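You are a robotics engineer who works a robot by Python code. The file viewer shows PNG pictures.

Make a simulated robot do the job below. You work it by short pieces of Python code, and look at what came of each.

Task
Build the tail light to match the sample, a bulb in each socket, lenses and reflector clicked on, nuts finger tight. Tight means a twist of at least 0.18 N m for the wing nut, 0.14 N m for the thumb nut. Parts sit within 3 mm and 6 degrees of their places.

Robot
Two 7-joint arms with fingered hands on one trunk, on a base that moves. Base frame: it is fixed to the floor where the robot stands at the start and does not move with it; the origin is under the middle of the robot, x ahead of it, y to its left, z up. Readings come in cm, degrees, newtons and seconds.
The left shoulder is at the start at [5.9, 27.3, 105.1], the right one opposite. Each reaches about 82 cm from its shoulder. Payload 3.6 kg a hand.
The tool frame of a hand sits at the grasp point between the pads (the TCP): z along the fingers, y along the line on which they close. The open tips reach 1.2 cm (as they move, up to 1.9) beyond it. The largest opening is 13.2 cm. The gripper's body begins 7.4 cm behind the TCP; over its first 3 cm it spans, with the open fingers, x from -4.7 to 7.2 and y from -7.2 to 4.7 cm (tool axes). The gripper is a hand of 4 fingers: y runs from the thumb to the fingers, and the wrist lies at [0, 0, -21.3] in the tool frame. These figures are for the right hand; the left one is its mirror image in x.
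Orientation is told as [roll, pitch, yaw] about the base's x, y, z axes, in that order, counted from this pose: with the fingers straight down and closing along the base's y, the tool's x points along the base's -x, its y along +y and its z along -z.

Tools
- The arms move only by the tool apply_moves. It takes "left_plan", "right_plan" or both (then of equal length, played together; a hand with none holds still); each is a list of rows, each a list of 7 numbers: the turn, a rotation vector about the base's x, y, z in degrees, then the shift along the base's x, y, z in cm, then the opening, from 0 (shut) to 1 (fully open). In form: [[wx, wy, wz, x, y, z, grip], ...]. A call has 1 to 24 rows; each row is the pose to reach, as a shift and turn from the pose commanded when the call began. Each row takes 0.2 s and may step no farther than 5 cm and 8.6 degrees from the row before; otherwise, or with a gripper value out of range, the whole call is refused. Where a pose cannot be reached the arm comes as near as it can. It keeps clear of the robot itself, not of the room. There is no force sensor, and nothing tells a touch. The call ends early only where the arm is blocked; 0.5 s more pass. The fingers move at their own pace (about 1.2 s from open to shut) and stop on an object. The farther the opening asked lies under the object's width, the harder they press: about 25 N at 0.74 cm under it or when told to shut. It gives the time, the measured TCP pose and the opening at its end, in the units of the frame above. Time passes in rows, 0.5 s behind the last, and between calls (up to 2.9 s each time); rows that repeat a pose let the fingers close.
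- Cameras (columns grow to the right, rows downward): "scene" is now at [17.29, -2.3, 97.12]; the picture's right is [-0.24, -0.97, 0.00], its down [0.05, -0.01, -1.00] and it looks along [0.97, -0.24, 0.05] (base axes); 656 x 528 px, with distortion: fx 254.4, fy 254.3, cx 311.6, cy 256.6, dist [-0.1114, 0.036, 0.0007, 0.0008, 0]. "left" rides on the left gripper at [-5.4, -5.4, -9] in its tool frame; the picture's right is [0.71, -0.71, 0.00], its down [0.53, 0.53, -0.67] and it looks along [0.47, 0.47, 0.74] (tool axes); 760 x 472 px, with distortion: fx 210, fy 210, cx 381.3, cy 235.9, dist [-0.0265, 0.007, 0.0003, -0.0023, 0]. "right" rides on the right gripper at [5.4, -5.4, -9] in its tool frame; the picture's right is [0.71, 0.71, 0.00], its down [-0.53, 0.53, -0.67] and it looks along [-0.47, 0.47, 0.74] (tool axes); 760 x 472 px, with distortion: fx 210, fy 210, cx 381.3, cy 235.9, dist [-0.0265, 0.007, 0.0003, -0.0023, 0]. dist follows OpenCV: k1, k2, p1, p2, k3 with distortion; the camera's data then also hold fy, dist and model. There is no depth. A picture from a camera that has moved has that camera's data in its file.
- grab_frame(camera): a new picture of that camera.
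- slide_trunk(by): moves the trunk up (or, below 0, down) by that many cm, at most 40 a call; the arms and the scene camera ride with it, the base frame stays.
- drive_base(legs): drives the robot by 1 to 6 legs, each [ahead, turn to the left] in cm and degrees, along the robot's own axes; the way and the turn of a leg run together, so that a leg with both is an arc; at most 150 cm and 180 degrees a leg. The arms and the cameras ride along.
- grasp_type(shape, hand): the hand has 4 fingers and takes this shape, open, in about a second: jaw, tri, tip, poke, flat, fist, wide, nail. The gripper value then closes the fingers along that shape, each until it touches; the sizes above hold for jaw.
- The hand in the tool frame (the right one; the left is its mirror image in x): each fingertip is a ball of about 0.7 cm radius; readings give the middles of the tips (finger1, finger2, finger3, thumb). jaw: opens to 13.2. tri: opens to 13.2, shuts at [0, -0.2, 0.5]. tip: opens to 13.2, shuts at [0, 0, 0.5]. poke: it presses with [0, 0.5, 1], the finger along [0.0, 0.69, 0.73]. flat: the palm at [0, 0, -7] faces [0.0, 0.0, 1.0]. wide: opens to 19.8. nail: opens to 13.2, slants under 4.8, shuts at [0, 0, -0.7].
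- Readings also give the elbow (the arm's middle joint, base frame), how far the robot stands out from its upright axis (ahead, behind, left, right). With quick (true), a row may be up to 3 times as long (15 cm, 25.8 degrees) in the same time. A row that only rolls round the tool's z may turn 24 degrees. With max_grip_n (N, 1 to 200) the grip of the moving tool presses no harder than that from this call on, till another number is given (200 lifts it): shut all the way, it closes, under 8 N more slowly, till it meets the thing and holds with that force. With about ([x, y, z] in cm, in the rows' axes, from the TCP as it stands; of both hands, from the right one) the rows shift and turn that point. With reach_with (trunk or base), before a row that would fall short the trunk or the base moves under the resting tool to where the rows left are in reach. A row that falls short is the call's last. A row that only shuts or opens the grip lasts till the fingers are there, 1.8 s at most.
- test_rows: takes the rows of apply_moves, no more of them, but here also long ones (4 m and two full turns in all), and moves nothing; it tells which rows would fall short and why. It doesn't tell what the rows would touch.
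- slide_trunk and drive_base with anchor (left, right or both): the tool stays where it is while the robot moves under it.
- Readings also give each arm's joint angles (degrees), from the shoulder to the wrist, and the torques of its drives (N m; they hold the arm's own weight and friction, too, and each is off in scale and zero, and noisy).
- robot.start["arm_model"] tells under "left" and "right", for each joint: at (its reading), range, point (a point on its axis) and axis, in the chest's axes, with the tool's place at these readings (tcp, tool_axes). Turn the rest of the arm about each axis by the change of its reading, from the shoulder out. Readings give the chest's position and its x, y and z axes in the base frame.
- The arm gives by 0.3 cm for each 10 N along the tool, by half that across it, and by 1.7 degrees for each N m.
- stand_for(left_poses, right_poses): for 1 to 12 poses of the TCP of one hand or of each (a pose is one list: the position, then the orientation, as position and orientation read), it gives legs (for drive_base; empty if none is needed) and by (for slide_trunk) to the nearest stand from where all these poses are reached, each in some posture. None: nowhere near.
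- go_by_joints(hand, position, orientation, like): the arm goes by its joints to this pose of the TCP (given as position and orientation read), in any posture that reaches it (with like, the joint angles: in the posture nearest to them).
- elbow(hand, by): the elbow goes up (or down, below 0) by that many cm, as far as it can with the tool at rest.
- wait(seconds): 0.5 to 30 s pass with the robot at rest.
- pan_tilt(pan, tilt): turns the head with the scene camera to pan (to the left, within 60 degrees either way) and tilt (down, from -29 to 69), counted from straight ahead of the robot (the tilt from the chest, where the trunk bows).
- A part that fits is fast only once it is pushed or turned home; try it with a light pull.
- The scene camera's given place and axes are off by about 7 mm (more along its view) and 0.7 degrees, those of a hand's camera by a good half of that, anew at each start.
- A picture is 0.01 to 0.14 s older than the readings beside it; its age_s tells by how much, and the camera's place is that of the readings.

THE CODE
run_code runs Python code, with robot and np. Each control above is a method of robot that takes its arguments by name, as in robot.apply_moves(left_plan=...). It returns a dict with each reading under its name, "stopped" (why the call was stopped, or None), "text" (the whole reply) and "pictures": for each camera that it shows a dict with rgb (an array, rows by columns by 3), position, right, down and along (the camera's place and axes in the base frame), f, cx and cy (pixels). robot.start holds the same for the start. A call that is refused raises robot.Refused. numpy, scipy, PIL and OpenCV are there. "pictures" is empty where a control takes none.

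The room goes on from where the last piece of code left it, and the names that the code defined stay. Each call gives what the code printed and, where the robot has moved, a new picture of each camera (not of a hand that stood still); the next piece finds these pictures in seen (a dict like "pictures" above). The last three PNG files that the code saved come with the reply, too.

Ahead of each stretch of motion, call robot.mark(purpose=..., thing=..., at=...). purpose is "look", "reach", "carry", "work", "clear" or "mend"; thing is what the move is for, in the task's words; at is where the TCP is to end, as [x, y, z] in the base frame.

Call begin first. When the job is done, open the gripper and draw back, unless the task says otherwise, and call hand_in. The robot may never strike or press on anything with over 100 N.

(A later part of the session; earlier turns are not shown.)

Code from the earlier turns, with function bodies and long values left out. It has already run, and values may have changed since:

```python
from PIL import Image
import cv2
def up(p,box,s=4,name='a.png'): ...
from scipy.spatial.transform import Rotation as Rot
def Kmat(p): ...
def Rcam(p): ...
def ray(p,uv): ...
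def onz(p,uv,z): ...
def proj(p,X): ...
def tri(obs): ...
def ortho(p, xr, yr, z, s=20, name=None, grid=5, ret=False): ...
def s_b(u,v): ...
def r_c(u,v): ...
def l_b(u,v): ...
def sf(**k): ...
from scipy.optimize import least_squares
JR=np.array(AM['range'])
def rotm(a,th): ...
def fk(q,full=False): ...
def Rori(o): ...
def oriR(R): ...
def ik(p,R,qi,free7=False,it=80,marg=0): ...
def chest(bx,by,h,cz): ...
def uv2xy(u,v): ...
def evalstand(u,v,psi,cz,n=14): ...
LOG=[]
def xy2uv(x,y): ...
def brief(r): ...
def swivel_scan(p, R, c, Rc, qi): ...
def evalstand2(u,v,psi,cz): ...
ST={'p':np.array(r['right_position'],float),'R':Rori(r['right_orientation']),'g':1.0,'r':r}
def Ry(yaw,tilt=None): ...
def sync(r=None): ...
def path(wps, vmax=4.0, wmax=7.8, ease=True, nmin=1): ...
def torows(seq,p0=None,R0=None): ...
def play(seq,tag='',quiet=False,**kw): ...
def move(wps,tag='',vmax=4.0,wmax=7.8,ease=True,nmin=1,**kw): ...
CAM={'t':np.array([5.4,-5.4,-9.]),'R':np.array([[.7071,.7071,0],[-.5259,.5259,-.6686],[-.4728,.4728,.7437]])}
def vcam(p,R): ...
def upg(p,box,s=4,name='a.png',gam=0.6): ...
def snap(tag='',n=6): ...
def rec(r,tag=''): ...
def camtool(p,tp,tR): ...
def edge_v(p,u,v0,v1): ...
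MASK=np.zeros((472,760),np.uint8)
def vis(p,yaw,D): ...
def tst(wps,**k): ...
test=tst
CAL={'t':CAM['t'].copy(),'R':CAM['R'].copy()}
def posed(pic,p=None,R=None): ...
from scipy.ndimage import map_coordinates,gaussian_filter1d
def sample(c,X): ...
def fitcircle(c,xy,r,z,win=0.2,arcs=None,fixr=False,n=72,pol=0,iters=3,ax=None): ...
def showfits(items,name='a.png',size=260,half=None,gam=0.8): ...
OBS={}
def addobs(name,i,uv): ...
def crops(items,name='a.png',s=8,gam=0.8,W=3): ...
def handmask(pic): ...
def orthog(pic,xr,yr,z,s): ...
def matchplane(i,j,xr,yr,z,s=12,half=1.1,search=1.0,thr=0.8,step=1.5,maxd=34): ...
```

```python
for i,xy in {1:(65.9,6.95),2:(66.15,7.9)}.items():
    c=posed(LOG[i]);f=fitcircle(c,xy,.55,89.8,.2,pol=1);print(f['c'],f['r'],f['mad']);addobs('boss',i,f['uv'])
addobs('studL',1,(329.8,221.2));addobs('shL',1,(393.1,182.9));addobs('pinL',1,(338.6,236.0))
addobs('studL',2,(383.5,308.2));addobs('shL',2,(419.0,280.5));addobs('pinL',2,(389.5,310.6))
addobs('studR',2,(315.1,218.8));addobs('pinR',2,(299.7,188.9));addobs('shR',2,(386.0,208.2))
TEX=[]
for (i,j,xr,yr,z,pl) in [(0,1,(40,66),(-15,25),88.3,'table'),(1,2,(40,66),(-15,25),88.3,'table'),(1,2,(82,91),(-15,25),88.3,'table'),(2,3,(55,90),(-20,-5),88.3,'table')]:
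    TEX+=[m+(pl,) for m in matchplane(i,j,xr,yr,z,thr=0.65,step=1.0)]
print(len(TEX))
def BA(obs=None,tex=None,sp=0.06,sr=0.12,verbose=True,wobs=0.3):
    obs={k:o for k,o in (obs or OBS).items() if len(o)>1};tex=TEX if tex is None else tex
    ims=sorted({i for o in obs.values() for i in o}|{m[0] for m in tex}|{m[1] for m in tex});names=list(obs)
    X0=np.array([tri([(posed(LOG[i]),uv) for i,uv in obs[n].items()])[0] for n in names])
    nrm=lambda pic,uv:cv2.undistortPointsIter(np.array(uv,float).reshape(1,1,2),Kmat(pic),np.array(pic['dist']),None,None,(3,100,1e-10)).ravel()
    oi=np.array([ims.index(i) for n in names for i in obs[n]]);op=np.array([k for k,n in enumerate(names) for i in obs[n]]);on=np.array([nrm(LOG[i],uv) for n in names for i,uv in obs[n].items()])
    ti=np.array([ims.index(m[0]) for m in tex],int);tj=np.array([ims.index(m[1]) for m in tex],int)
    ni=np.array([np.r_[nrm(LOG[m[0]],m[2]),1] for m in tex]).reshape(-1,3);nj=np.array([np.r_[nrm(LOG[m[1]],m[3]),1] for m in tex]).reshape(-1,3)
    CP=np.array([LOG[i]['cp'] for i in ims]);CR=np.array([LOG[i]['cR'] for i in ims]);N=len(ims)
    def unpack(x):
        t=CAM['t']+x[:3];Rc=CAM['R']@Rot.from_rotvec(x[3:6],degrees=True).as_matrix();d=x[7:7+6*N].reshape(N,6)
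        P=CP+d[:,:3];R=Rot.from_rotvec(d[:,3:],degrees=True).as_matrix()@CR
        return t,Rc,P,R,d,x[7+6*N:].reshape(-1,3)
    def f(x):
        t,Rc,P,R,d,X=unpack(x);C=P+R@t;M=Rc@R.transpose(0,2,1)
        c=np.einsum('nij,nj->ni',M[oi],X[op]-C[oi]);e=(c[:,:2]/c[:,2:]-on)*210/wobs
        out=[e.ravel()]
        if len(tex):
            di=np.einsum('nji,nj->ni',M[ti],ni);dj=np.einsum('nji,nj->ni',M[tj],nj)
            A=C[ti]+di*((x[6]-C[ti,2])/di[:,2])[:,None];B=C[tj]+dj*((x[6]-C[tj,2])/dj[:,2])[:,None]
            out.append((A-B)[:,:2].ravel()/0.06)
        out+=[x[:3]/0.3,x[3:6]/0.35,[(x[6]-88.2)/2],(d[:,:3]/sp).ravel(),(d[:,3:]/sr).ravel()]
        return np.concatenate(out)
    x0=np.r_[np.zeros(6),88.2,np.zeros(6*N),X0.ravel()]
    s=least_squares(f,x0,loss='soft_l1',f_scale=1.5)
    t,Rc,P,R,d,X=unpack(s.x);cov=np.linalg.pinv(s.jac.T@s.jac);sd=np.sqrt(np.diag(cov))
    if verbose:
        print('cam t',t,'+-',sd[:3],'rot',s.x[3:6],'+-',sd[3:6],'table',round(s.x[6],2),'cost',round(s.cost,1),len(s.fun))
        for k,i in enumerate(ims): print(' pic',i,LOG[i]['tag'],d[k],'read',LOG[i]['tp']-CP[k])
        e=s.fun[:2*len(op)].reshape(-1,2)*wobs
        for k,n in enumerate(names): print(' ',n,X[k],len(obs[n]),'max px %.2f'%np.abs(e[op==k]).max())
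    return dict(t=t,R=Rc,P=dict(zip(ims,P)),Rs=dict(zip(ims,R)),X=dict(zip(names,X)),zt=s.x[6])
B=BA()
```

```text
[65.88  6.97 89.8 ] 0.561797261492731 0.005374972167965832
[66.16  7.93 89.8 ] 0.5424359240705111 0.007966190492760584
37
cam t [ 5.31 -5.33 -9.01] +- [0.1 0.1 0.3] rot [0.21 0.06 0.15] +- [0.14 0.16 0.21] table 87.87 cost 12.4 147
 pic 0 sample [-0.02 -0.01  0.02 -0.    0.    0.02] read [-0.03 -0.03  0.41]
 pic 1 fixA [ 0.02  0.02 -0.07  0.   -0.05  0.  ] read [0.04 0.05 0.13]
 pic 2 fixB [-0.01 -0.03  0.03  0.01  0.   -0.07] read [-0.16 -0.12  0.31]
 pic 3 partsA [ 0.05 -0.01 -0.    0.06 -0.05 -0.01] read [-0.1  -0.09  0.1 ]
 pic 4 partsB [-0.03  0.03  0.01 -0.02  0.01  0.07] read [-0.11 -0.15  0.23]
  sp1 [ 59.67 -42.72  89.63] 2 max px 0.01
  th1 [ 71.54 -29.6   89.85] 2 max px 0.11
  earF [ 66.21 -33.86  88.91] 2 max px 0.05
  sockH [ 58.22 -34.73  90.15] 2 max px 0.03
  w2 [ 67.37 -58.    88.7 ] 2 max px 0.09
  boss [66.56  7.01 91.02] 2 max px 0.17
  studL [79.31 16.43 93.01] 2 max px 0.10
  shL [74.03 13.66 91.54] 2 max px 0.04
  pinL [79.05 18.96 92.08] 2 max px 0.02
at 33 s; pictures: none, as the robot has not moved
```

```python
def applyBA(B):
    CAL['t']=B['t'];CAL['R']=B['R']
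    for i in B['P']: LOG[i]['ep']=B['P'][i];LOG[i]['eR']=B['Rs'][i]
applyBA(B)
def toolcam(pic,dt=(0,0,0)):
    c={k:pic[k] for k in('f','fy','cx','cy','dist','rgb')};c['position']=CAL['t']+dt;c['right'],c['down'],c['along']=CAL['R'];return c
def ballsil(c,X,r,n=24):
    d=np.array(X)-c['position'];L=np.linalg.norm(d);d/=L;a=np.cross(d,[1,0.1,0.2]);a/=np.linalg.norm(a);b=np.cross(d,a)
    th=np.linspace(0,2*np.pi,n,endpoint=False);rr=r*np.sqrt(1-(r/L)**2)
    return proj(c,c['position']+d*(L-r*r/L)+rr*(np.outer(np.cos(th),a)+np.outer(np.sin(th),b)))
def crops(items,name='a.png',gam=0.8,W=3,sz=440):
    tiles=[]
    for itx in items:
        p,(u,v),h=itx[:3];ov=itx[3] if len(itx)>3 else []
        im=p['rgb'];u=int(round(u));v=int(round(v))
        im=cv2.copyMakeBorder(im,h,h,h,h,cv2.BORDER_CONSTANT)[v:v+2*h,u:u+2*h]
        im=(255*(im/255.)**gam).astype(np.uint8)
        im=cv2.resize(im,(sz,sz),interpolation=cv2.INTER_CUBIC)
        k=sz/(2*h);st=5 if h<=25 else 10 if h<=70 else 20
        for a in range(int(np.ceil((u-h)/st))*st,u+h,st):
            x=int((a-(u-h)+.5)*k);cv2.line(im,(x,0),(x,6),(255,255,0),1)
            if a%(2*st)==0: cv2.putText(im,str(a),(x-12,18),0,0.38,(255,255,0),1)
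        for a in range(int(np.ceil((v-h)/st))*st,v+h,st):
            y=int((a-(v-h)+.5)*k);cv2.line(im,(0,y),(6,y),(255,255,0),1)
            if a%(2*st)==0: cv2.putText(im,str(a),(8,y+4),0,0.38,(255,255,0),1)
        for pts_,col in zip(ov,[(255,0,255),(0,255,0),(255,0,0),(0,255,255),(255,255,0),(255,128,0)]*5):
            for q in np.array(pts_).reshape(-1,2):
                if np.isfinite(q).all() and np.abs(q).max()<1e4: cv2.circle(im,(int(round((q[0]-(u-h)+.5)*k-.5)),int(round((q[1]-(v-h)+.5)*k-.5))),1,col,-1)
        tiles.append(im)
    while len(tiles)%W and len(tiles)>W: tiles.append(np.zeros_like(tiles[0]))
    Image.fromarray(np.vstack([np.hstack(tiles[i:i+W]) for i in range(0,len(tiles),W)])).save(name)
for i,nm in((3,'a.png'),(4,'b.png')):
    pic=LOG[i];c=toolcam(pic);rad=np.mean(np.abs(pic['r']['right_fingertips']).max(1))
    its=[]
    for X in [(rad,0,.5),(0,rad,.5),(-rad,0,.5),(0,-rad,.5)]:
        its.append((pic,proj(c,X),40 if X[0]>1 or X[1]<-1 else 25,[ballsil(c,X,.7),ballsil(toolcam(pic,(0,0,.3)),X,.7)]))
    crops(its,nm,W=2)
```

```text
at 33 s; pictures: a.png, b.png
```

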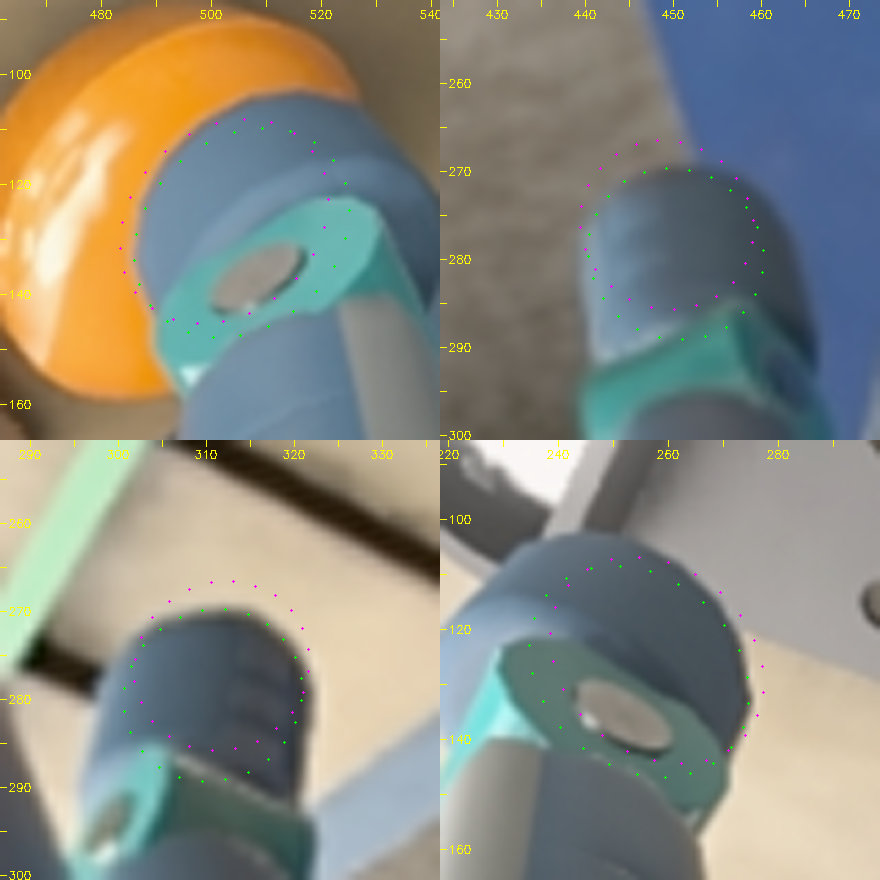

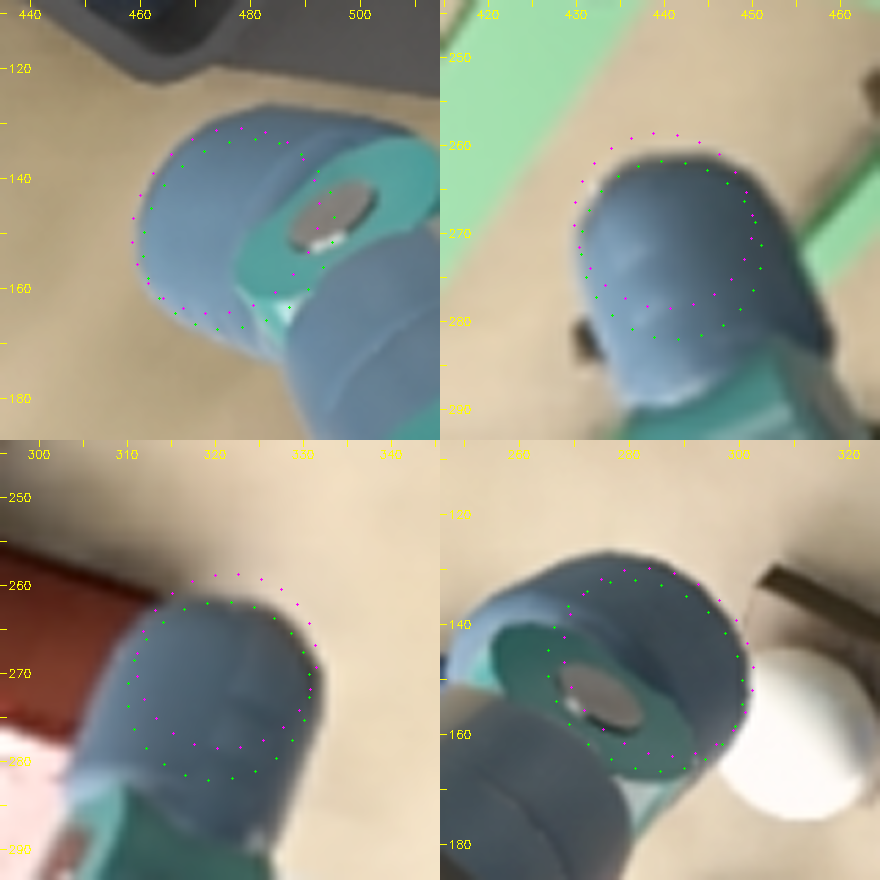

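```python
CAM['t']=np.array([5.4,-5.4,-8.73])
B=BA(verbose=False);applyBA(B);print(CAL['t'],B['zt'],{k:v for k,v in B['X'].items()})
sp=B['X']['sp1']
r=move([((sp[0],sp[1],95),Ry(-100),0.36),((sp[0],sp[1],92.5),None,0.33)],'sp1_hover',vmax=1.2)
c=posed(LOG[-1]);f=fitcircle(c,sp[:2],.32,sp[2],.2,pol=1);print(f['c'],f['r']);addobs('sp1',len(LOG)-1,f['uv'])
f2=fitcircle(c,f['c'][:2],1.5,sp[2],.2);print(f2['c'],f2['r'],f2['mad'])
print(r['right_fingertips'])
upg(LOG[-1],(180,60,580,360),3,'a.png',0.9)
```

```text
[ 5.31 -5.33 -8.74] 87.60361178363421 {'sp1': array([ 59.67, -42.72,  89.36]), 'th1': array([ 71.54, -29.6 ,  89.59]), 'earF': array([ 66.21, -33.86,  88.65]), 'sockH': array([ 58.22, -34.73,  89.89]), 'w2': array([ 67.37, -58.  ,  88.44]), 'boss': array([66.56,  7.01, 90.75]), 'studL': array([79.31, 16.43, 92.75]), 'shL': array([74.03, 13.66, 91.28]), 'pinL': array([79.05, 18.96, 91.81])}
t 35.4 stop None pos [59.72, -42.78, 92.78] ori [0.0, -0.2, -99.9] open 4.27 jaw
   q [-21.2, 95.3, -127.9, 119.9, 101.2, 59.6, 62.8] tau [-5.91, 10.81, -4.57, 0.82, -0.01, -0.03, -0.04] elb [72.21, -21.44, 128.93] chest [13.26, -16.2, 127.1]
   err [ 0.05 -0.06  0.28] [-0.2   0.03  0.1 ] pic 5
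[ 59.69 -42.78  89.36] 0.3221813645677081
[ 59.66 -42.78  89.36] 1.487543548220503 0.015740728001306326
[[2.75, -0.04, 0.54], [0.07, 2.81, 0.46], [-2.79, 0.01, 0.47], [0.02, -2.72, 0.54]]
at 35 s; pictures: scene, right, a.png
```

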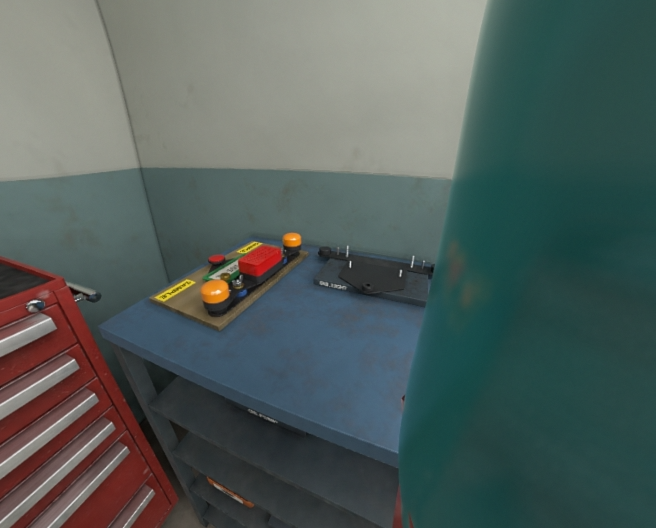

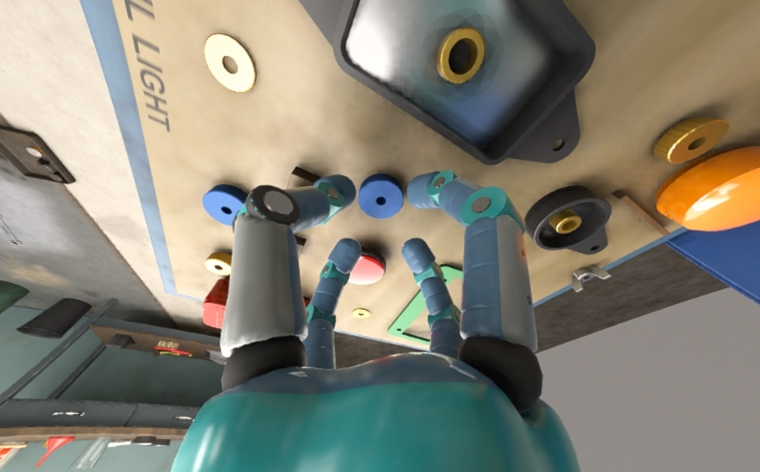

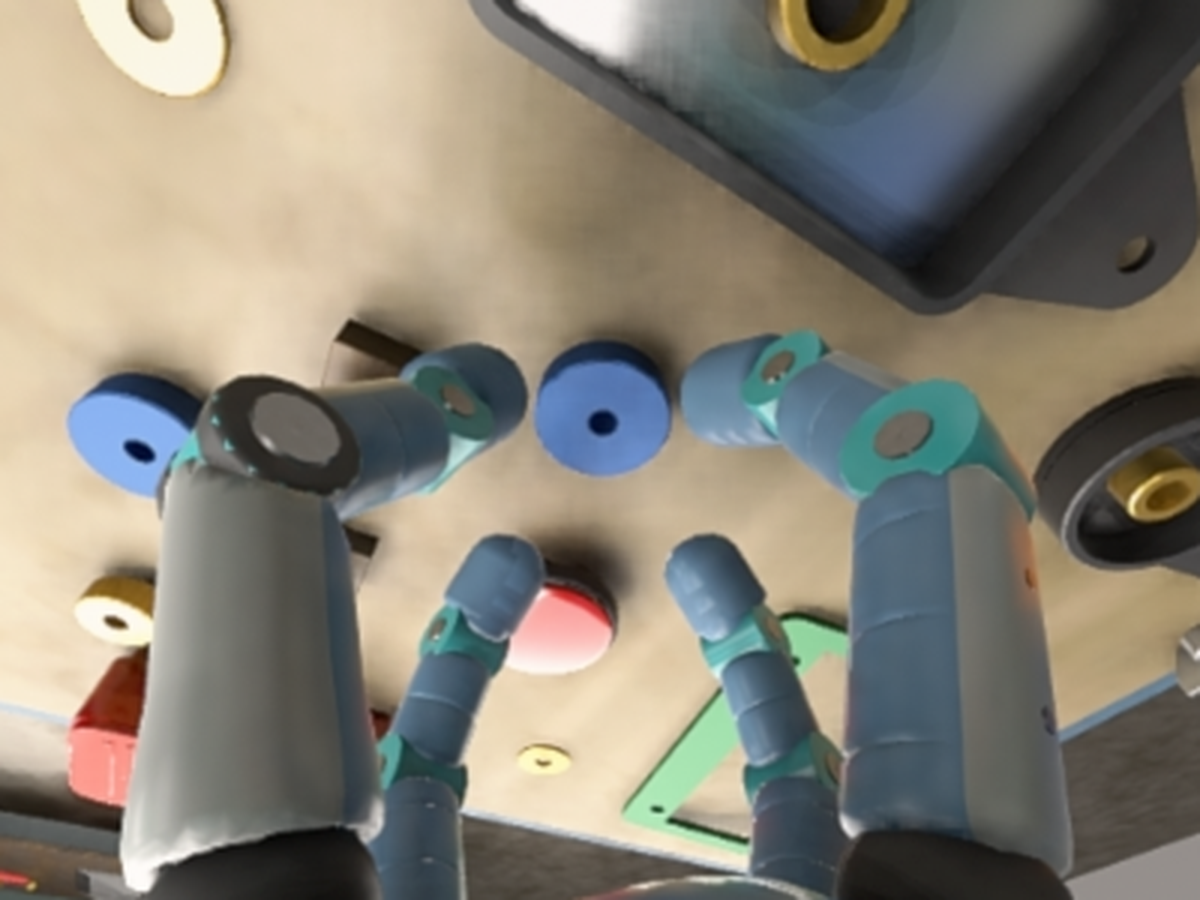

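```python
c=toolcam(LOG[5])
def onplane(c,uv,ax,val):
    d=ray(c,uv)[0];return c['position']+d*(val-c['position'][ax])/d[ax]
for nm,uv in [('dist',(180+778/3-.5,60+366/3-.5)),('mid',(180+903/3-.5,60+435/3-.5))]:
    print(nm,onplane(c,uv,1,-0.75),onplane(c,uv,1,-0.9))
for nm,uv in [('dist',(180+457/3-.5,60+398/3-.5)),('mid',(180+295/3-.5,60+425/3-.5))]:
    print(nm,onplane(c,uv,0,0.75),onplane(c,uv,0,0.9))
c=toolcam(LOG[4])
for nm,uv in [('dist',(495.5,147)),('mid',(528,193))]: print('0.8',nm,onplane(c,uv,1,-0.8))
for nm,uv in [('dist',(509,137)),('mid',(518,195))]: print('1.0',nm,onplane(c,uv,1,-0.8))
c=posed(LOG[5])
for nm,xy,r0,z in [('earF',(66.21,-33.86),.35,88.65),('sockH',(58.22,-34.73),.6,89.89),('th1',(71.54,-29.6),.33,89.59),('w2',(67.37,-58),.33,88.44)]:
    f=fitcircle(c,xy,r0,z,.15,pol=1);print(nm,f['c'],round(f['r'],3),round(f['mad'],3));addobs(nm,5,f['uv'])
ortho(c,(46,72),(-54,-28),90.3,40,'a.png',grid=2)
```

```text
dist [ 4.11 -0.75 -0.9 ] [ 4.15 -0.9  -1.16]
mid [ 4.97 -0.75 -3.49] [ 4.98 -0.9  -3.66]
dist [ 0.75 -3.6  -1.15] [ 0.9  -3.65 -1.4 ]
mid [ 0.75 -5.07 -3.44] [ 0.9  -5.08 -3.62]
0.8 dist [ 6.33 -0.8  -1.48]
0.8 mid [ 6.05 -0.8  -4.16]
1.0 dist [ 6.81 -0.8  -1.48]
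1.0 mid [ 5.85 -0.8  -4.03]
earF [ 66.31 -33.9   88.65] 0.346 0.007
sockH [ 58.25 -34.76  89.89] 0.589 0.002
th1 [ 71.66 -29.62  89.59] 0.336 0.006
w2 [ 67.45 -58.12  88.44] 0.307 0.009
at 35 s; pictures: a.png
```

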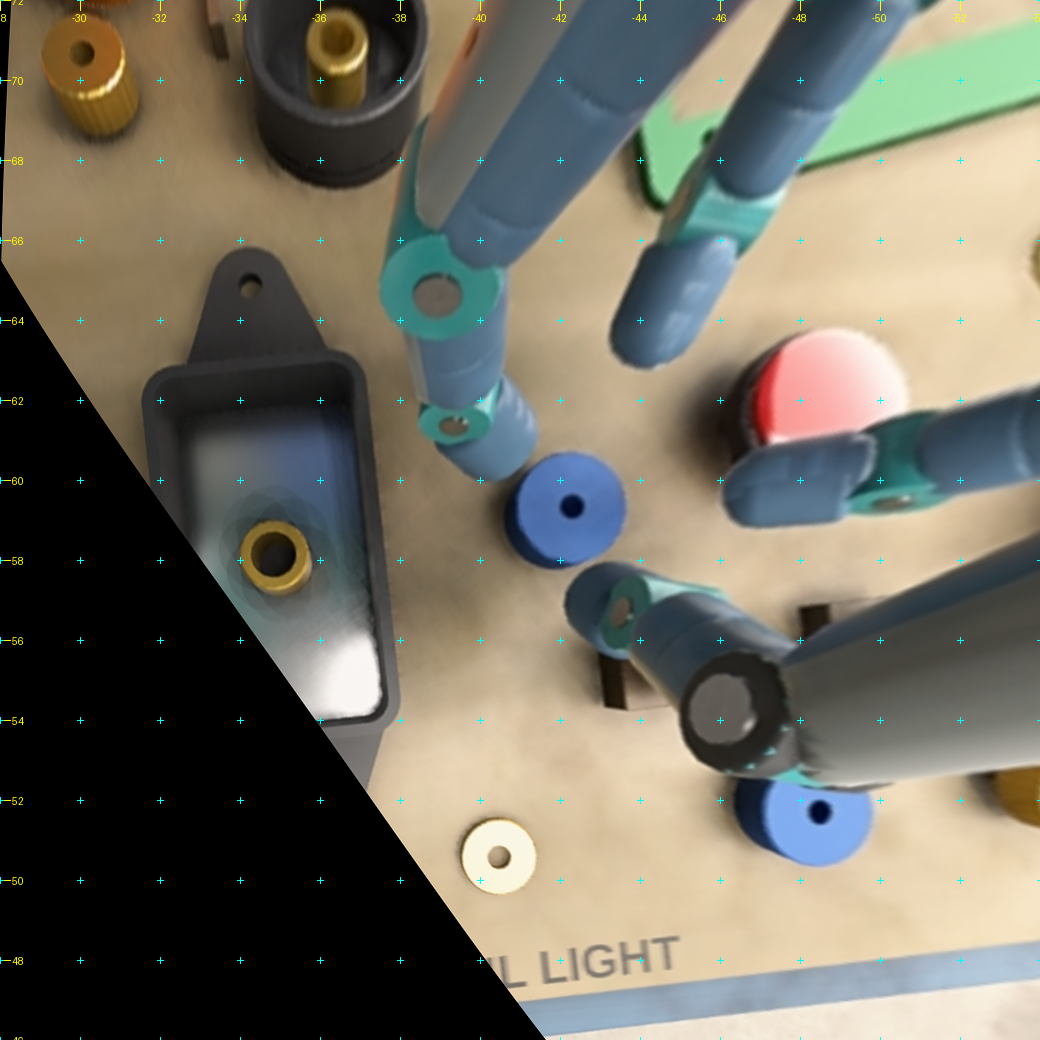

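```python
def grip(g,tag='',n=1,**kw):
    return play([(ST['p'].copy(),ST['R'].copy(),g)]*n,tag,**kw)
seq=path([((59.68,-42.77,89.65),None,0.33)],vmax=1.2)
seq+=[seq[-1],(seq[-1][0],seq[-1][1],0.0)]
r=play(seq,'sp1_grip',max_grip_n=12)
print(r['right_fingertips'])
r=move([((59.68,-42.77,97),None,0)],'sp1_lift',vmax=2.5)
print(r['right_fingertips'])
crops([(LOG[-2],(381,230),60),(LOG[-1],(381,230),60)],'a.png',sz=600)
```

```text
t 37.3 stop None pos [59.5, -42.98, 90.08] ori [-0.3, -0.4, -99.9] open 2.86 jaw
   q [-21.9, 91.4, -123.7, 116.7, 104.9, 57.4, 62.2] tau [-3.68, 10.18, -3.11, -0.3, 0.36, 0.06, 0.02] elb [72.22, -22.15, 127.49] chest [13.2, -16.12, 127.51]
   err [-0.18 -0.21  0.43] [-0.34  0.36  0.1 ] pic 6
[[2.25, 0.0, 0.48], [-0.02, 2.14, 0.58], [-2.05, 0.05, 0.51], [0.0, -2.15, 0.61]]
t 38.7 stop None pos [59.67, -42.78, 97.29] ori [0.0, -0.2, -99.9] open 2.45 jaw
   q [-26.2, 101.2, -126.9, 123.2, 95.0, 60.6, 64.0] tau [-4.91, 9.77, -4.42, 0.5, 0.06, -0.11, -0.06] elb [71.7, -20.73, 132.79] chest [13.24, -16.26, 127.64]
   err [-0.01 -0.01  0.29] [-0.2   0.03  0.1 ] pic 7
[[1.91, -0.01, 0.52], [-0.05, 1.84, 0.49], [-1.8, 0.0, 0.5], [-0.01, -1.84, 0.5]]
at 39 s; pictures: scene, right, a.png
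```

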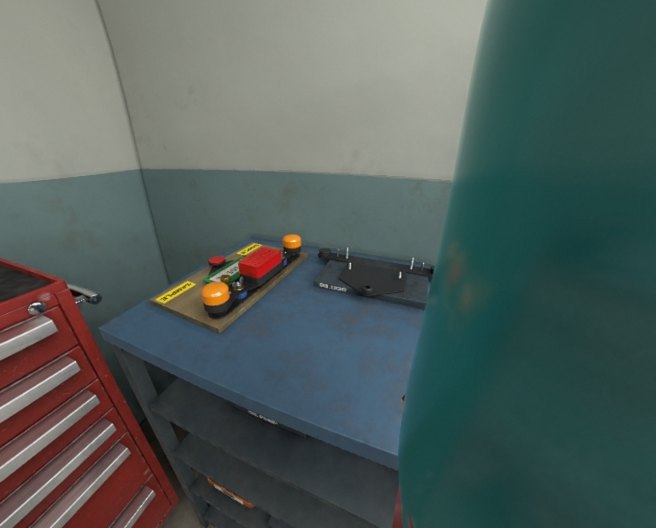

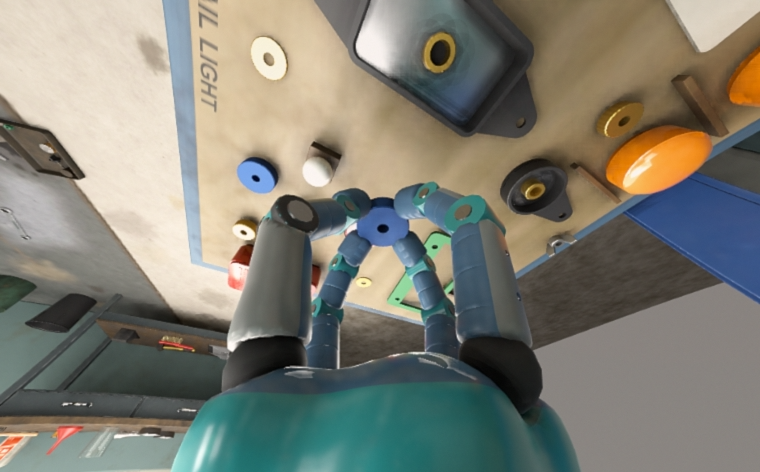

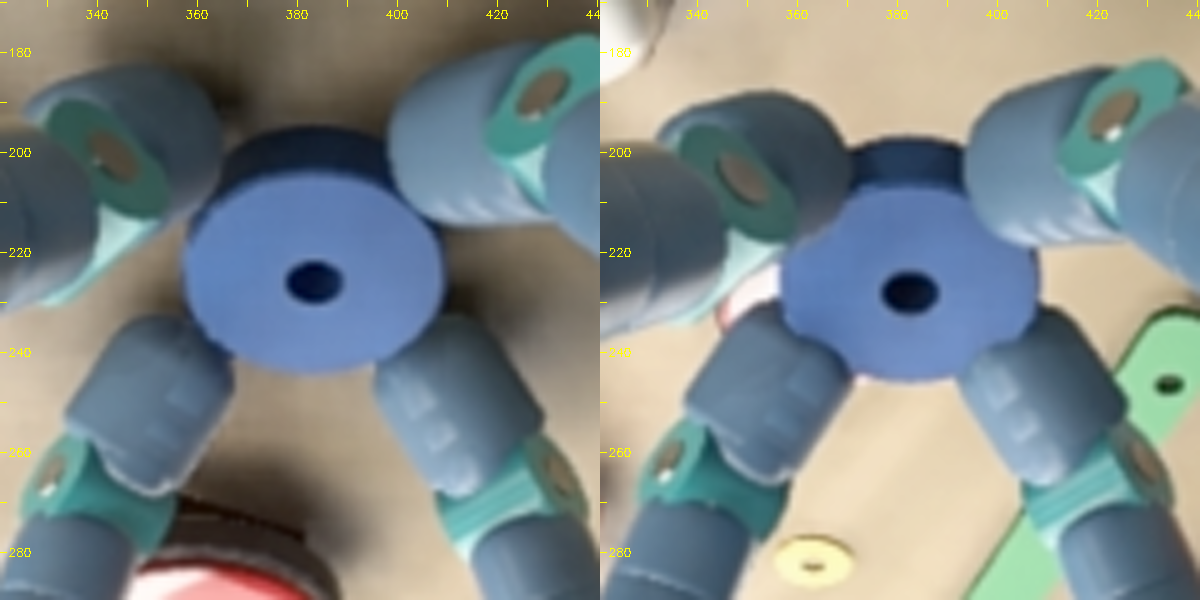

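```python
def circ(c,r,a0=0,a1=360,step=6):
    a=np.radians(np.arange(a0,a1,step));P=np.c_[c[0]+r*np.cos(a),c[1]+r*np.sin(a),np.full(len(a),c[2])];T=np.c_[-np.sin(a),np.cos(a),0*a];return P,T
def seg(a,b,step=0.25):
    a=np.array(a,float);b=np.array(b,float);n=max(2,int(np.linalg.norm(b-a)/step));t=np.linspace(0,1,n)[:,None];return a+(b-a)*t,np.tile((b-a)/np.linalg.norm(b-a),(n,1))
def cat(*m): return np.vstack([x[0] for x in m]),np.vstack([x[1] for x in m])
def findedges(c,P,T,w=3.0,mask=None,minc=1.0):
    uv=proj(c,P);t=proj(c,P+0.01*T)-uv;t/=np.linalg.norm(t,axis=1,keepdims=True);n=np.c_[t[:,1],-t[:,0]]
    s=np.arange(-w-1,w+1.01,0.25)
    if 'lin' not in c: c['lin']=np.sqrt(c['rgb'].astype(np.float32)/255)*255
    im=c['lin'];S=0
    for o in(-0.7,0,0.7):
        Q=uv[:,None]+n[:,None]*s[None,:,None]+t[:,None]*o
        S=S+np.stack([cv2.remap(im[...,k],Q[...,0].astype(np.float32),Q[...,1].astype(np.float32),cv2.INTER_CUBIC) for k in range(3)],-1)/3
    G=np.linalg.norm(gaussian_filter1d(S,2.0,axis=1,order=1,mode='nearest'),axis=2)*4/np.sqrt(3)
    Gw=G*np.exp(-0.5*(s/(w*1.2))**2)
    loc=(G[:,1:-1]>=G[:,:-2])&(G[:,1:-1]>=G[:,2:]);Gw=np.where(np.pad(loc,((0,0),(1,1))),Gw,0);Gw[:,:4]=0;Gw[:,-4:]=0
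    i=Gw.argmax(1).clip(1,len(s)-2);k=np.arange(len(P));a,b,cc=G[k,i-1],G[k,i],G[k,i+1];den=np.minimum(a-2*b+cc,-1e-9)
    d=s[i]+0.25*(0.5*(a-cc)/den).clip(-1,1)
    ok=(Gw.max(1)>0)&(b>minc)&(uv[:,0]>4)&(uv[:,0]<755)&(uv[:,1]>4)&(uv[:,1]<467)
    cz=(P-c['position'])@Rcam(c).T;ok&=(cz[:,2]>1)&(np.hypot(cz[:,0],cz[:,1])<2.4*cz[:,2])
    if mask is not None: ok&=mask[uv[:,1].clip(0,471).astype(int),uv[:,0].clip(0,759).astype(int)]==0
    return uv+n*d[:,None],n,ok,b
def fitmodel(c,model,x0,prior=None,ws=(4,2.5,1.5),mask=None,minc=1.5,fs=0.3):
    x=np.array(x0,float);x00=x.copy()
    for w in ws:
        P,T=model(x);E,n,ok,b=findedges(c,P,T,w,mask,minc)
        def f(x):
            e=((proj(c,model(x)[0])-E)*n).sum(1)[ok]
            return e if prior is None else np.r_[e,0.3*(x-x00)/np.array(prior)]
        s=least_squares(f,x,loss='cauchy',f_scale=fs,x_scale=np.array(prior) if prior is not None else 1.0);x=s.x
    e=s.fun[:ok.sum()];sd=np.sqrt(np.diag(np.linalg.pinv(s.jac.T@s.jac)))*0.3
    return dict(x=x,sd=sd,mad=np.median(np.abs(e)),inl=(np.abs(e)<0.6).mean(),n=ok.sum(),uv=proj(c,model(x)[0])[ok],E=E[ok])
def rigid(m,x):
    R=Rot.from_rotvec(x[3:6],degrees=True).as_matrix();return m[0]@R.T+x[:3],m[1]@R.T
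SPM=cat(circ((0,0,0),.32,step=15),*[circ((0,0,0),1.49,a-17,a+18,3) for a in(45,135,225,315)])
for i in(6,7):
    c=toolcam(LOG[i]);x0=np.r_[onplane(c,(383,226 if i==6 else 228),2,0.3),0,0,0]
    f=fitmodel(c,lambda x:rigid(SPM,x),x0,[.5,.5,.5,5,5,.001]);print(i,f['x'],f['sd'],f['mad'],f['inl'])
    f2=fitmodel(c,lambda x:rigid(SPM,x),x0,[.5,.5,.5,.001,.001,.001]);print(i,f2['x'],f2['sd'],f2['mad'],f2['inl'])
crops([(LOG[7],(381,225),40,[f['uv'],proj(c,rigid(circ((0,0,1.0),1.49,290,345,4),f['x'])[0])])],'a.png',sz=700)
HOLD=f2['x'][:3]
```

```text
6 [ 0.04  0.15  0.52 -1.36  1.8   0.  ] [0.03 0.03 0.05 0.88 0.79 0.  ] 0.19421335783555715 0.8611111111111112
6 [ 0.02  0.19  0.57 -0.    0.   -0.  ] [0.02 0.02 0.03 0.   0.   0.  ] 0.2210600309093229 0.8472222222222222
7 [-0.05  0.2   0.43  1.92  1.2   0.  ] [0.02 0.02 0.03 0.72 0.69 0.  ] 0.13607194740067816 0.971830985915493
7 [-0.12  0.26  0.53  0.    0.   -0.  ] [0.02 0.02 0.04 0.   0.   0.  ] 0.3276797669344258 0.9305555555555556
at 39 s; pictures: a.png
```

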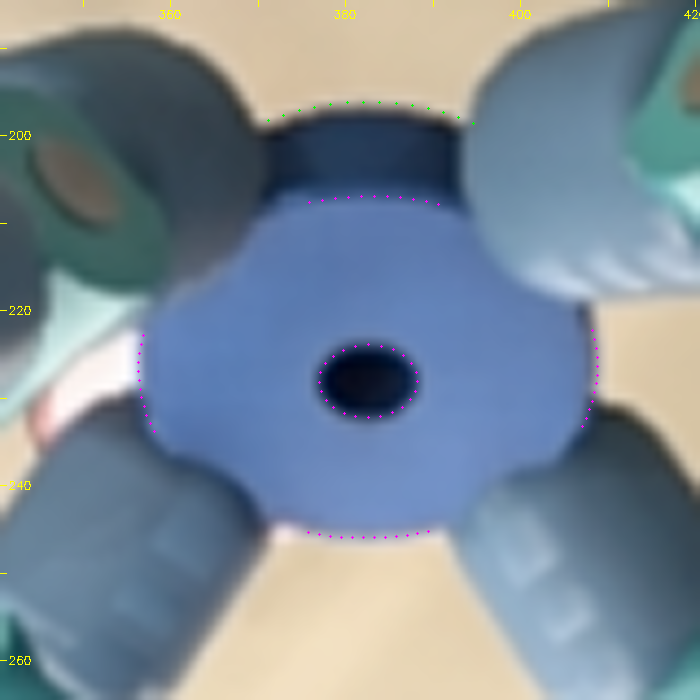

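```python
def spm(r,rh=.32): return cat(circ((0,0,0),rh,step=15),*[circ((0,0,0),r,a-17,a+18,3) for a in(45,135,225,315)])
for i in(3,4,5):
    c=posed(LOG[i])
    f=fitmodel(c,lambda x:cat(circ((x[0],x[1],89.36),x[3],step=15),circ((x[0],x[1],89.36),x[2],step=4)),[59.68,-42.75,1.49,.32],[.5,.5,.2,.2],ws=(2,1.5));print(i,np.round(f['x'],3).tolist(),f['mad'],f['inl'])
    res=np.hypot(*(onz(c,f['E'],89.36)[:,:2]-f['x'][:2]).T)[24:]
    print(np.round(res[::5],2))
crops([(LOG[5],(381,195),30),(LOG[4],(377,156),25),(LOG[3],(168,126),32)],'a.png')
```

```text
3 [59.673, -42.677, 1.484, 0.296] 0.15008675382135034 0.9736842105263158
[1.47 1.5  1.49 1.49 1.49 1.48 1.47 1.52 1.5  1.5  1.48 1.47 1.47 1.46 1.46 1.47 1.47 1.52]
4 [59.656, -42.702, 1.486, 0.288] 0.13977626033354956 0.9298245614035088
[1.5  1.51 1.42 1.47 1.5  1.48 1.5  1.51 1.5  1.45 1.51 1.5  1.49 1.49 1.48 1.49 1.48 1.48]
5 [59.672, -42.77, 1.488, 0.293] 0.2137762649229667 0.9210526315789473
[1.5  1.54 1.54 1.47 1.5  1.5  1.46 1.48 1.5  1.5  1.5  1.5  1.49 1.47 1.47 1.49 1.47 1.48]
at 39 s; pictures: a.png
```

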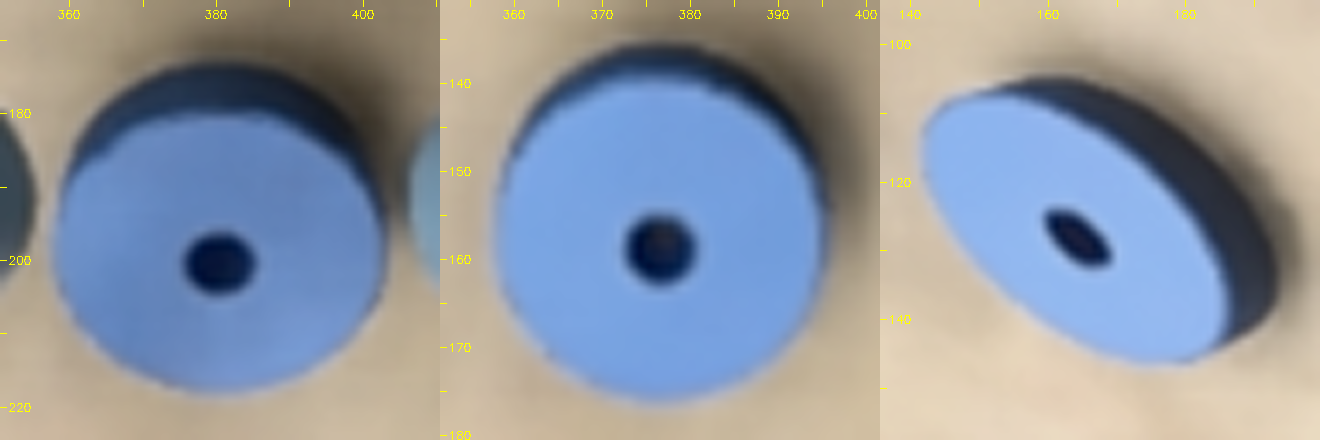

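```python
SPM=spm(1.487,.294)
def inhand(i,M,uv0,z0,prior=(.5,.5,.5,5,5,.001),rz=0,**k):
    c=toolcam(LOG[i]);x0=np.r_[onplane(c,uv0,2,z0),0,0,rz]
    f=fitmodel(c,lambda x:rigid(M,x),x0,list(prior),**k);print('inhand',i,f['x'],f['sd'],round(f['mad'],2),round(f['inl'],2));return f
f=inhand(7,SPM,(383,228),.3)
def go(wps,tag='',**k):
    kk={a:k[a] for a in('vmax','wmax','ease') if a in k}
    seq=path(wps,**kk)
    s2=seq if len(seq)<=24 else [seq[i] for i in np.unique(np.round(np.linspace(0,len(seq)-1,24)).astype(int))]
    t=robot.test_rows(right_plan=torows(s2))
    if not t['text'].startswith('every row is in reach'):
        print('NOT MOVED:',t['text']);raise SystemExit
    return move(wps,tag,**k)
robot.mark(purpose='carry',thing='first spacer',at=[79.3,16.4,91])
r=go([((70,-35,100),Ry(-75),0),((77,-20,100),Ry(-20),0),((78,0,99),Ry(25),0),((79.3,16.4,97.2),Ry(51),0)],'sp1_over')
f=inhand(len(LOG)-1,SPM,(383,228),.3)
upg(LOG[-1],(230,60,530,300),4,'a.png',0.7)
```

```text
inhand 7 [-0.04  0.18  0.39  1.92  1.21  0.  ] [0.02 0.02 0.03 0.66 0.65 0.  ] 0.1 0.97
NOT MOVED: right hand would fall short: row 21, 22 (row 21: joint 1 at its end (1 is at the shoulder); short by 0.4 cm and 1.0 degrees; another posture of the arm reaches the last pose; with reach_with the robot looks for a place from which the rows are in reach)
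right fingertips at the last pose, as now bent (base frame): [[78.1, 14.8, 96.8], [77.8, 17.5, 96.8], [80.4, 17.7, 96.9], [80.6, 15.2, 96.8]]
Traceback (most recent call last):
  File "code34", line 16, in <module>
    r=go([((70,-35,100),Ry(-75),0),((77,-20,100),Ry(-20),0),((78,0,99),Ry(25),0),((79.3,16.4,97.2),Ry(51),0)],'sp1_over')
  File "code34", line 13, in go
    print('NOT MOVED:',t['text']);raise SystemExit
                                  ^^^^^^^^^^^^^^^^
SystemExit
at 39 s; pictures: scene
```

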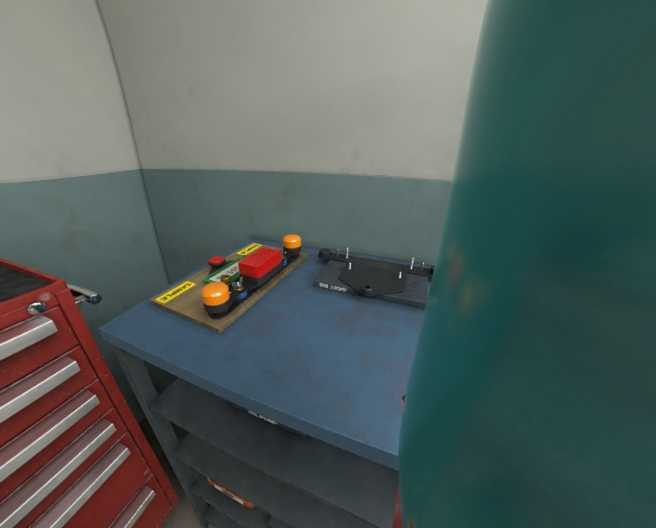

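```python
E_=((79.3,16.4,97.2),Ry(51),0)
for w in [[((73,-31,99),Ry(-85),0),((76,-18,99),Ry(-30),0),((75,-1,98),Ry(30),0),E_],
          [((76,-35,99),Ry(-75),0),((81,-20,99),Ry(-20),0),((80,0,99),Ry(25),0),E_],
          [((72,-31,104),Ry(-60),0),((76,-18,104),Ry(-10),0),((75,-1,102),Ry(30),0),E_],
          [((73,-31,99),Ry(-40),0),((76,-18,99),Ry(20),0),((75,-1,98),Ry(51),0),E_],
          [((73,-31,99),Ry(-100),0),((76,-18,99),Ry(-40),0),((72,0,98),Ry(20),0),((72,14,98),Ry(45),0),E_]]:
    test(w)
def chestnow():
    r=ST['r'];return np.array(r['chest position']),np.array(r['chest axes']).T
def jpath(q1,q2,n=11):
    c,Rc=chestnow();o=[]
    for t in np.linspace(0,1,n):
        p,R=fk(np.array(q1)*(1-t)+np.array(q2)*t);o.append(np.r_[Rc@p+c,np.degrees(np.arccos(-(Rc@R)[2,2]))])
    return np.array(o)
def iksol(p,R,like):
    c,Rc=chestnow();return ik(Rc.T@(np.array(p)-c),Rc.T@R,like)
q,e=iksol((79.3,16.4,97.2),Ry(51),[64.7,100,-98.7,90,-75.8,54.4,133.7]);print(q,e)
print(jpath(ST['r']['right_joint angles'],q))
```

```text
TEST 24 right hand would fall short: row 24 (row 24: joint 1 at its end (1 is at the shoulder); short by 2.1 cm and 2.0 degrees; another posture of the arm reaches the last pose; with reach_with the robot looks for a place from which the rows are in reach)
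TEST 23 right hand would fall short: row 22, 23 (row 22: joint 1 at its end (1 is at the shoulder); short by 0.5 cm and 1.0 degrees; another posture of the arm reaches the last pose; with reach_with the robot looks for a place from which the rows are in reach)
TEST 23 right hand would fall short: row 23 (row 23: joint 1 at its end (1 is at the shoulder); short by 1.9 cm and 2.0 degrees; another posture of the arm reaches the last pose; with reach_with the robot looks for a place from which the rows are in reach)
TEST 24 right hand would fall short: row 24 (row 24: joint 1 at its end (1 is at the shoulder); short by 2.0 cm and 0.0 degrees; another posture of the arm reaches the last pose; with reach_with the robot looks for a place from which the rows are in reach)
TEST 24 right hand would fall short: row 24 (row 24: joint 1 at its end (1 is at the shoulder); short by 1.9 cm and 2.0 degrees; another posture of the arm reaches the last pose; with reach_with the robot looks for a place from which the rows are in reach)
[ 62.96  97.07 -98.29  81.21 -68.54  55.93 116.98] 0.00012813599179959634
code35:14: RuntimeWarning: invalid value encountered in arccos
  p,R=fk(np.array(q1)*(1-t)+np.array(q2)*t);o.append(np.r_[Rc@p+c,np.degrees(np.arccos(-(Rc@R)[2,2]))])
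[[ 59.68 -42.93  97.45    nan]
 [ 58.83 -34.26  93.39  19.68]
 [ 57.35 -26.81  91.66  36.61]
 [ 55.98 -21.1   91.22  49.67]
 [ 55.44 -16.92  91.09  57.7 ]
 [ 56.23 -13.53  90.67  59.86]
 [ 58.62  -9.94  89.9   56.02]
 [ 62.54  -5.29  89.29  46.9 ]
 [ 67.65   0.84  89.7   33.73]
 [ 73.43   8.31  92.09  17.75]
 [ 79.3   16.4   97.2     nan]]
at 39 s; pictures: scene
```

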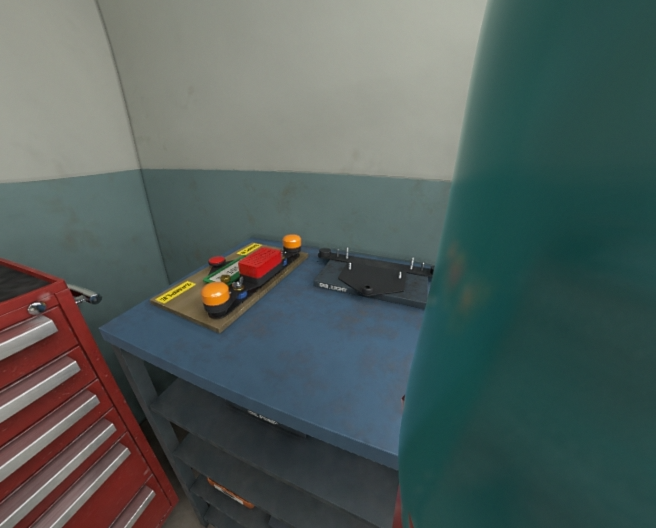

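```python
def selfmotion(p,R,qs,n=40,step=6):
    c,Rc=chestnow();pt=Rc.T@(np.array(p)-c);Rt=Rc.T@R;out=[]
    global JR
    J0=JR.copy();JR=np.array([[-720,720.]]*7)
    q,e=ik(pt,Rt,qs)
    for sg in(-1,1):
        qq=q.copy();prev=None;L=[]
        for k in range(n):
            pp,RR,ax,ptt=fk(qq,True);J=np.vstack([np.cross(ax,pp-ptt).T,20*ax.T]);nv=np.linalg.svd(J)[2][-1]
            if prev is None: nv=nv*np.sign(nv[0])*sg
            else: nv=nv*np.sign(nv@prev)
            prev=nv;qq,e=ik(pt,Rt,qq+nv*step*2)
            if ((qq[:6]<J0[:6,0])|(qq[:6]>J0[:6,1])).any(): break
            L.append(np.r_[qq,Rc@fk(qq,True)[3][3]+c])
        out=(L[::-1]+[np.r_[q,Rc@fk(q,True)[3][3]+c]]) if sg<0 else out+L
    JR=J0;return np.array(out)
for p,y,qs in [((79.3,16.4,97),51,[63,97,-98,81,-68,56,117]),((79,0,98),25,[64,126,-110,116,-80,45,142]),((77,-18,99),-20,[20,135,-110,116,-20,20,142]),((59.7,-42.8,97),-100,ST['r']['right_joint angles'])]:
    print(p,y);print(np.round(selfmotion(p,Ry(y),qs)[::3]))
def track(seq,q):
    c,Rc=chestnow();o=[]
    for p,R,g in seq:
        q,e=ik(Rc.T@(p-c),Rc.T@R,q);o.append(np.r_[q,e,Rc@fk(q,True)[3][3]+c])
    return np.array(o)
print(np.round(track(path([((70,-35,100),Ry(-75),0),((77,-20,100),Ry(-20),0),((78,0,99),Ry(25),0),E_]),ST['r']['right_joint angles'])[::2]))
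```

```text
(79.3, 16.4, 97) 51
[[  12.   49.   27.   80. -142.  113.  103.   66.   -8.  109.]
 [   6.   63.   11.   79. -120.  100.  114.   70.  -11.  115.]
 [   6.   79.   -9.   79. -100.   85.  120.   72.  -11.  122.]
 [  16.   90.  -34.   80.  -86.   71.  121.   73.  -10.  127.]
 [  34.   96.  -61.   81.  -77.   63.  120.   72.   -9.  131.]
 [  55.   97.  -89.   81.  -71.   57.  118.   72.   -7.  133.]
 [  77.   96. -117.   81.  -64.   52.  115.   71.   -6.  135.]
 [  95.   91. -143.   80.  -52.   46.  109.   70.   -3.  137.]]
(79, 0, 98) 25
[[ -55.  144.  -33.  102.   29.   26.   66.   64.   -2.  144.]
 [ -45.  137.  -34.  103.    2.   24.   87.   66.   -5.  144.]
 [ -33.  131.  -38.  103.  -23.   25.  107.   67.   -9.  144.]
 [ -14.  125.  -49.  104.  -44.   30.  123.   69.  -13.  143.]
 [  12.  121.  -68.  105.  -57.   35.  131.   70.  -15.  142.]
 [  38.  121.  -90.  105.  -65.   40.  135.   70.  -17.  141.]
 [  65.  122. -112.  105.  -73.   45.  138.   70.  -19.  139.]
 [  92.  125. -133.  104.  -81.   52.  140.   70.  -22.  137.]
 [ 117.  135. -146.  103.  -92.   66.  141.   70.  -25.  131.]]
(77, -18, 99) -20
[[ -60.  141.  -58.  116.   73.   37.   49.   66.   -4.  143.]
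 [ -36.  135.  -70.  117.   55.   25.   60.   66.   -9.  146.]
 [ -17.  134.  -83.  117.   34.   19.   76.   66.  -13.  147.]
 [  -1.  133.  -93.  117.   11.   17.   96.   66.  -16.  147.]
 [  13.  134. -102.  117.  -13.   17.  116.   66.  -19.  147.]
 [  28.  136. -111.  117.  -37.   20.  136.   66.  -22.  147.]
 [  47.  140. -121.  116.  -59.   27.  153.   65.  -26.  145.]]
(59.7, -42.8, 97) -100
[[ -65.  102.  -82.  124.   96.   54.   63.   71.  -23.  136.]
 [ -42.  102. -109.  124.   95.   57.   64.   72.  -22.  134.]
 [ -18.  100. -136.  123.   96.   62.   64.   72.  -21.  132.]]
[[ -24.  105. -126.  123.   93.   57.   63.    0.   72.  -20.  135.]
 [ -18.  119. -121.  122.   81.   44.   66.    0.   70.  -17.  141.]
 [ -16.  126. -113.  121.   71.   35.   67.    0.   68.  -15.  144.]
 [ -15.  131. -105.  121.   64.   29.   64.    0.   67.  -15.  146.]
 [ -16.  133.  -96.  120.   54.   25.   64.    0.   66.  -14.  147.]
 [ -20.  134.  -86.  117.   44.   23.   66.    0.   66.  -12.  147.]
 [ -26.  137.  -70.  117.   34.   21.   70.    0.   66.  -10.  147.]
 [ -36.  139.  -53.  113.   24.   21.   74.    0.   65.   -7.  147.]
 [ -46.  142.  -37.  106.   17.   24.   76.    0.   64.   -4.  146.]
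 [ -58.  146.  -22.   94.   12.   29.   77.    0.   63.   -0.  143.]
 [ -66.  138.    3.   81.  -23.   36.   97.    1.   66.   -2.  140.]]
at 39 s; pictures: none, as the robot has not moved
```

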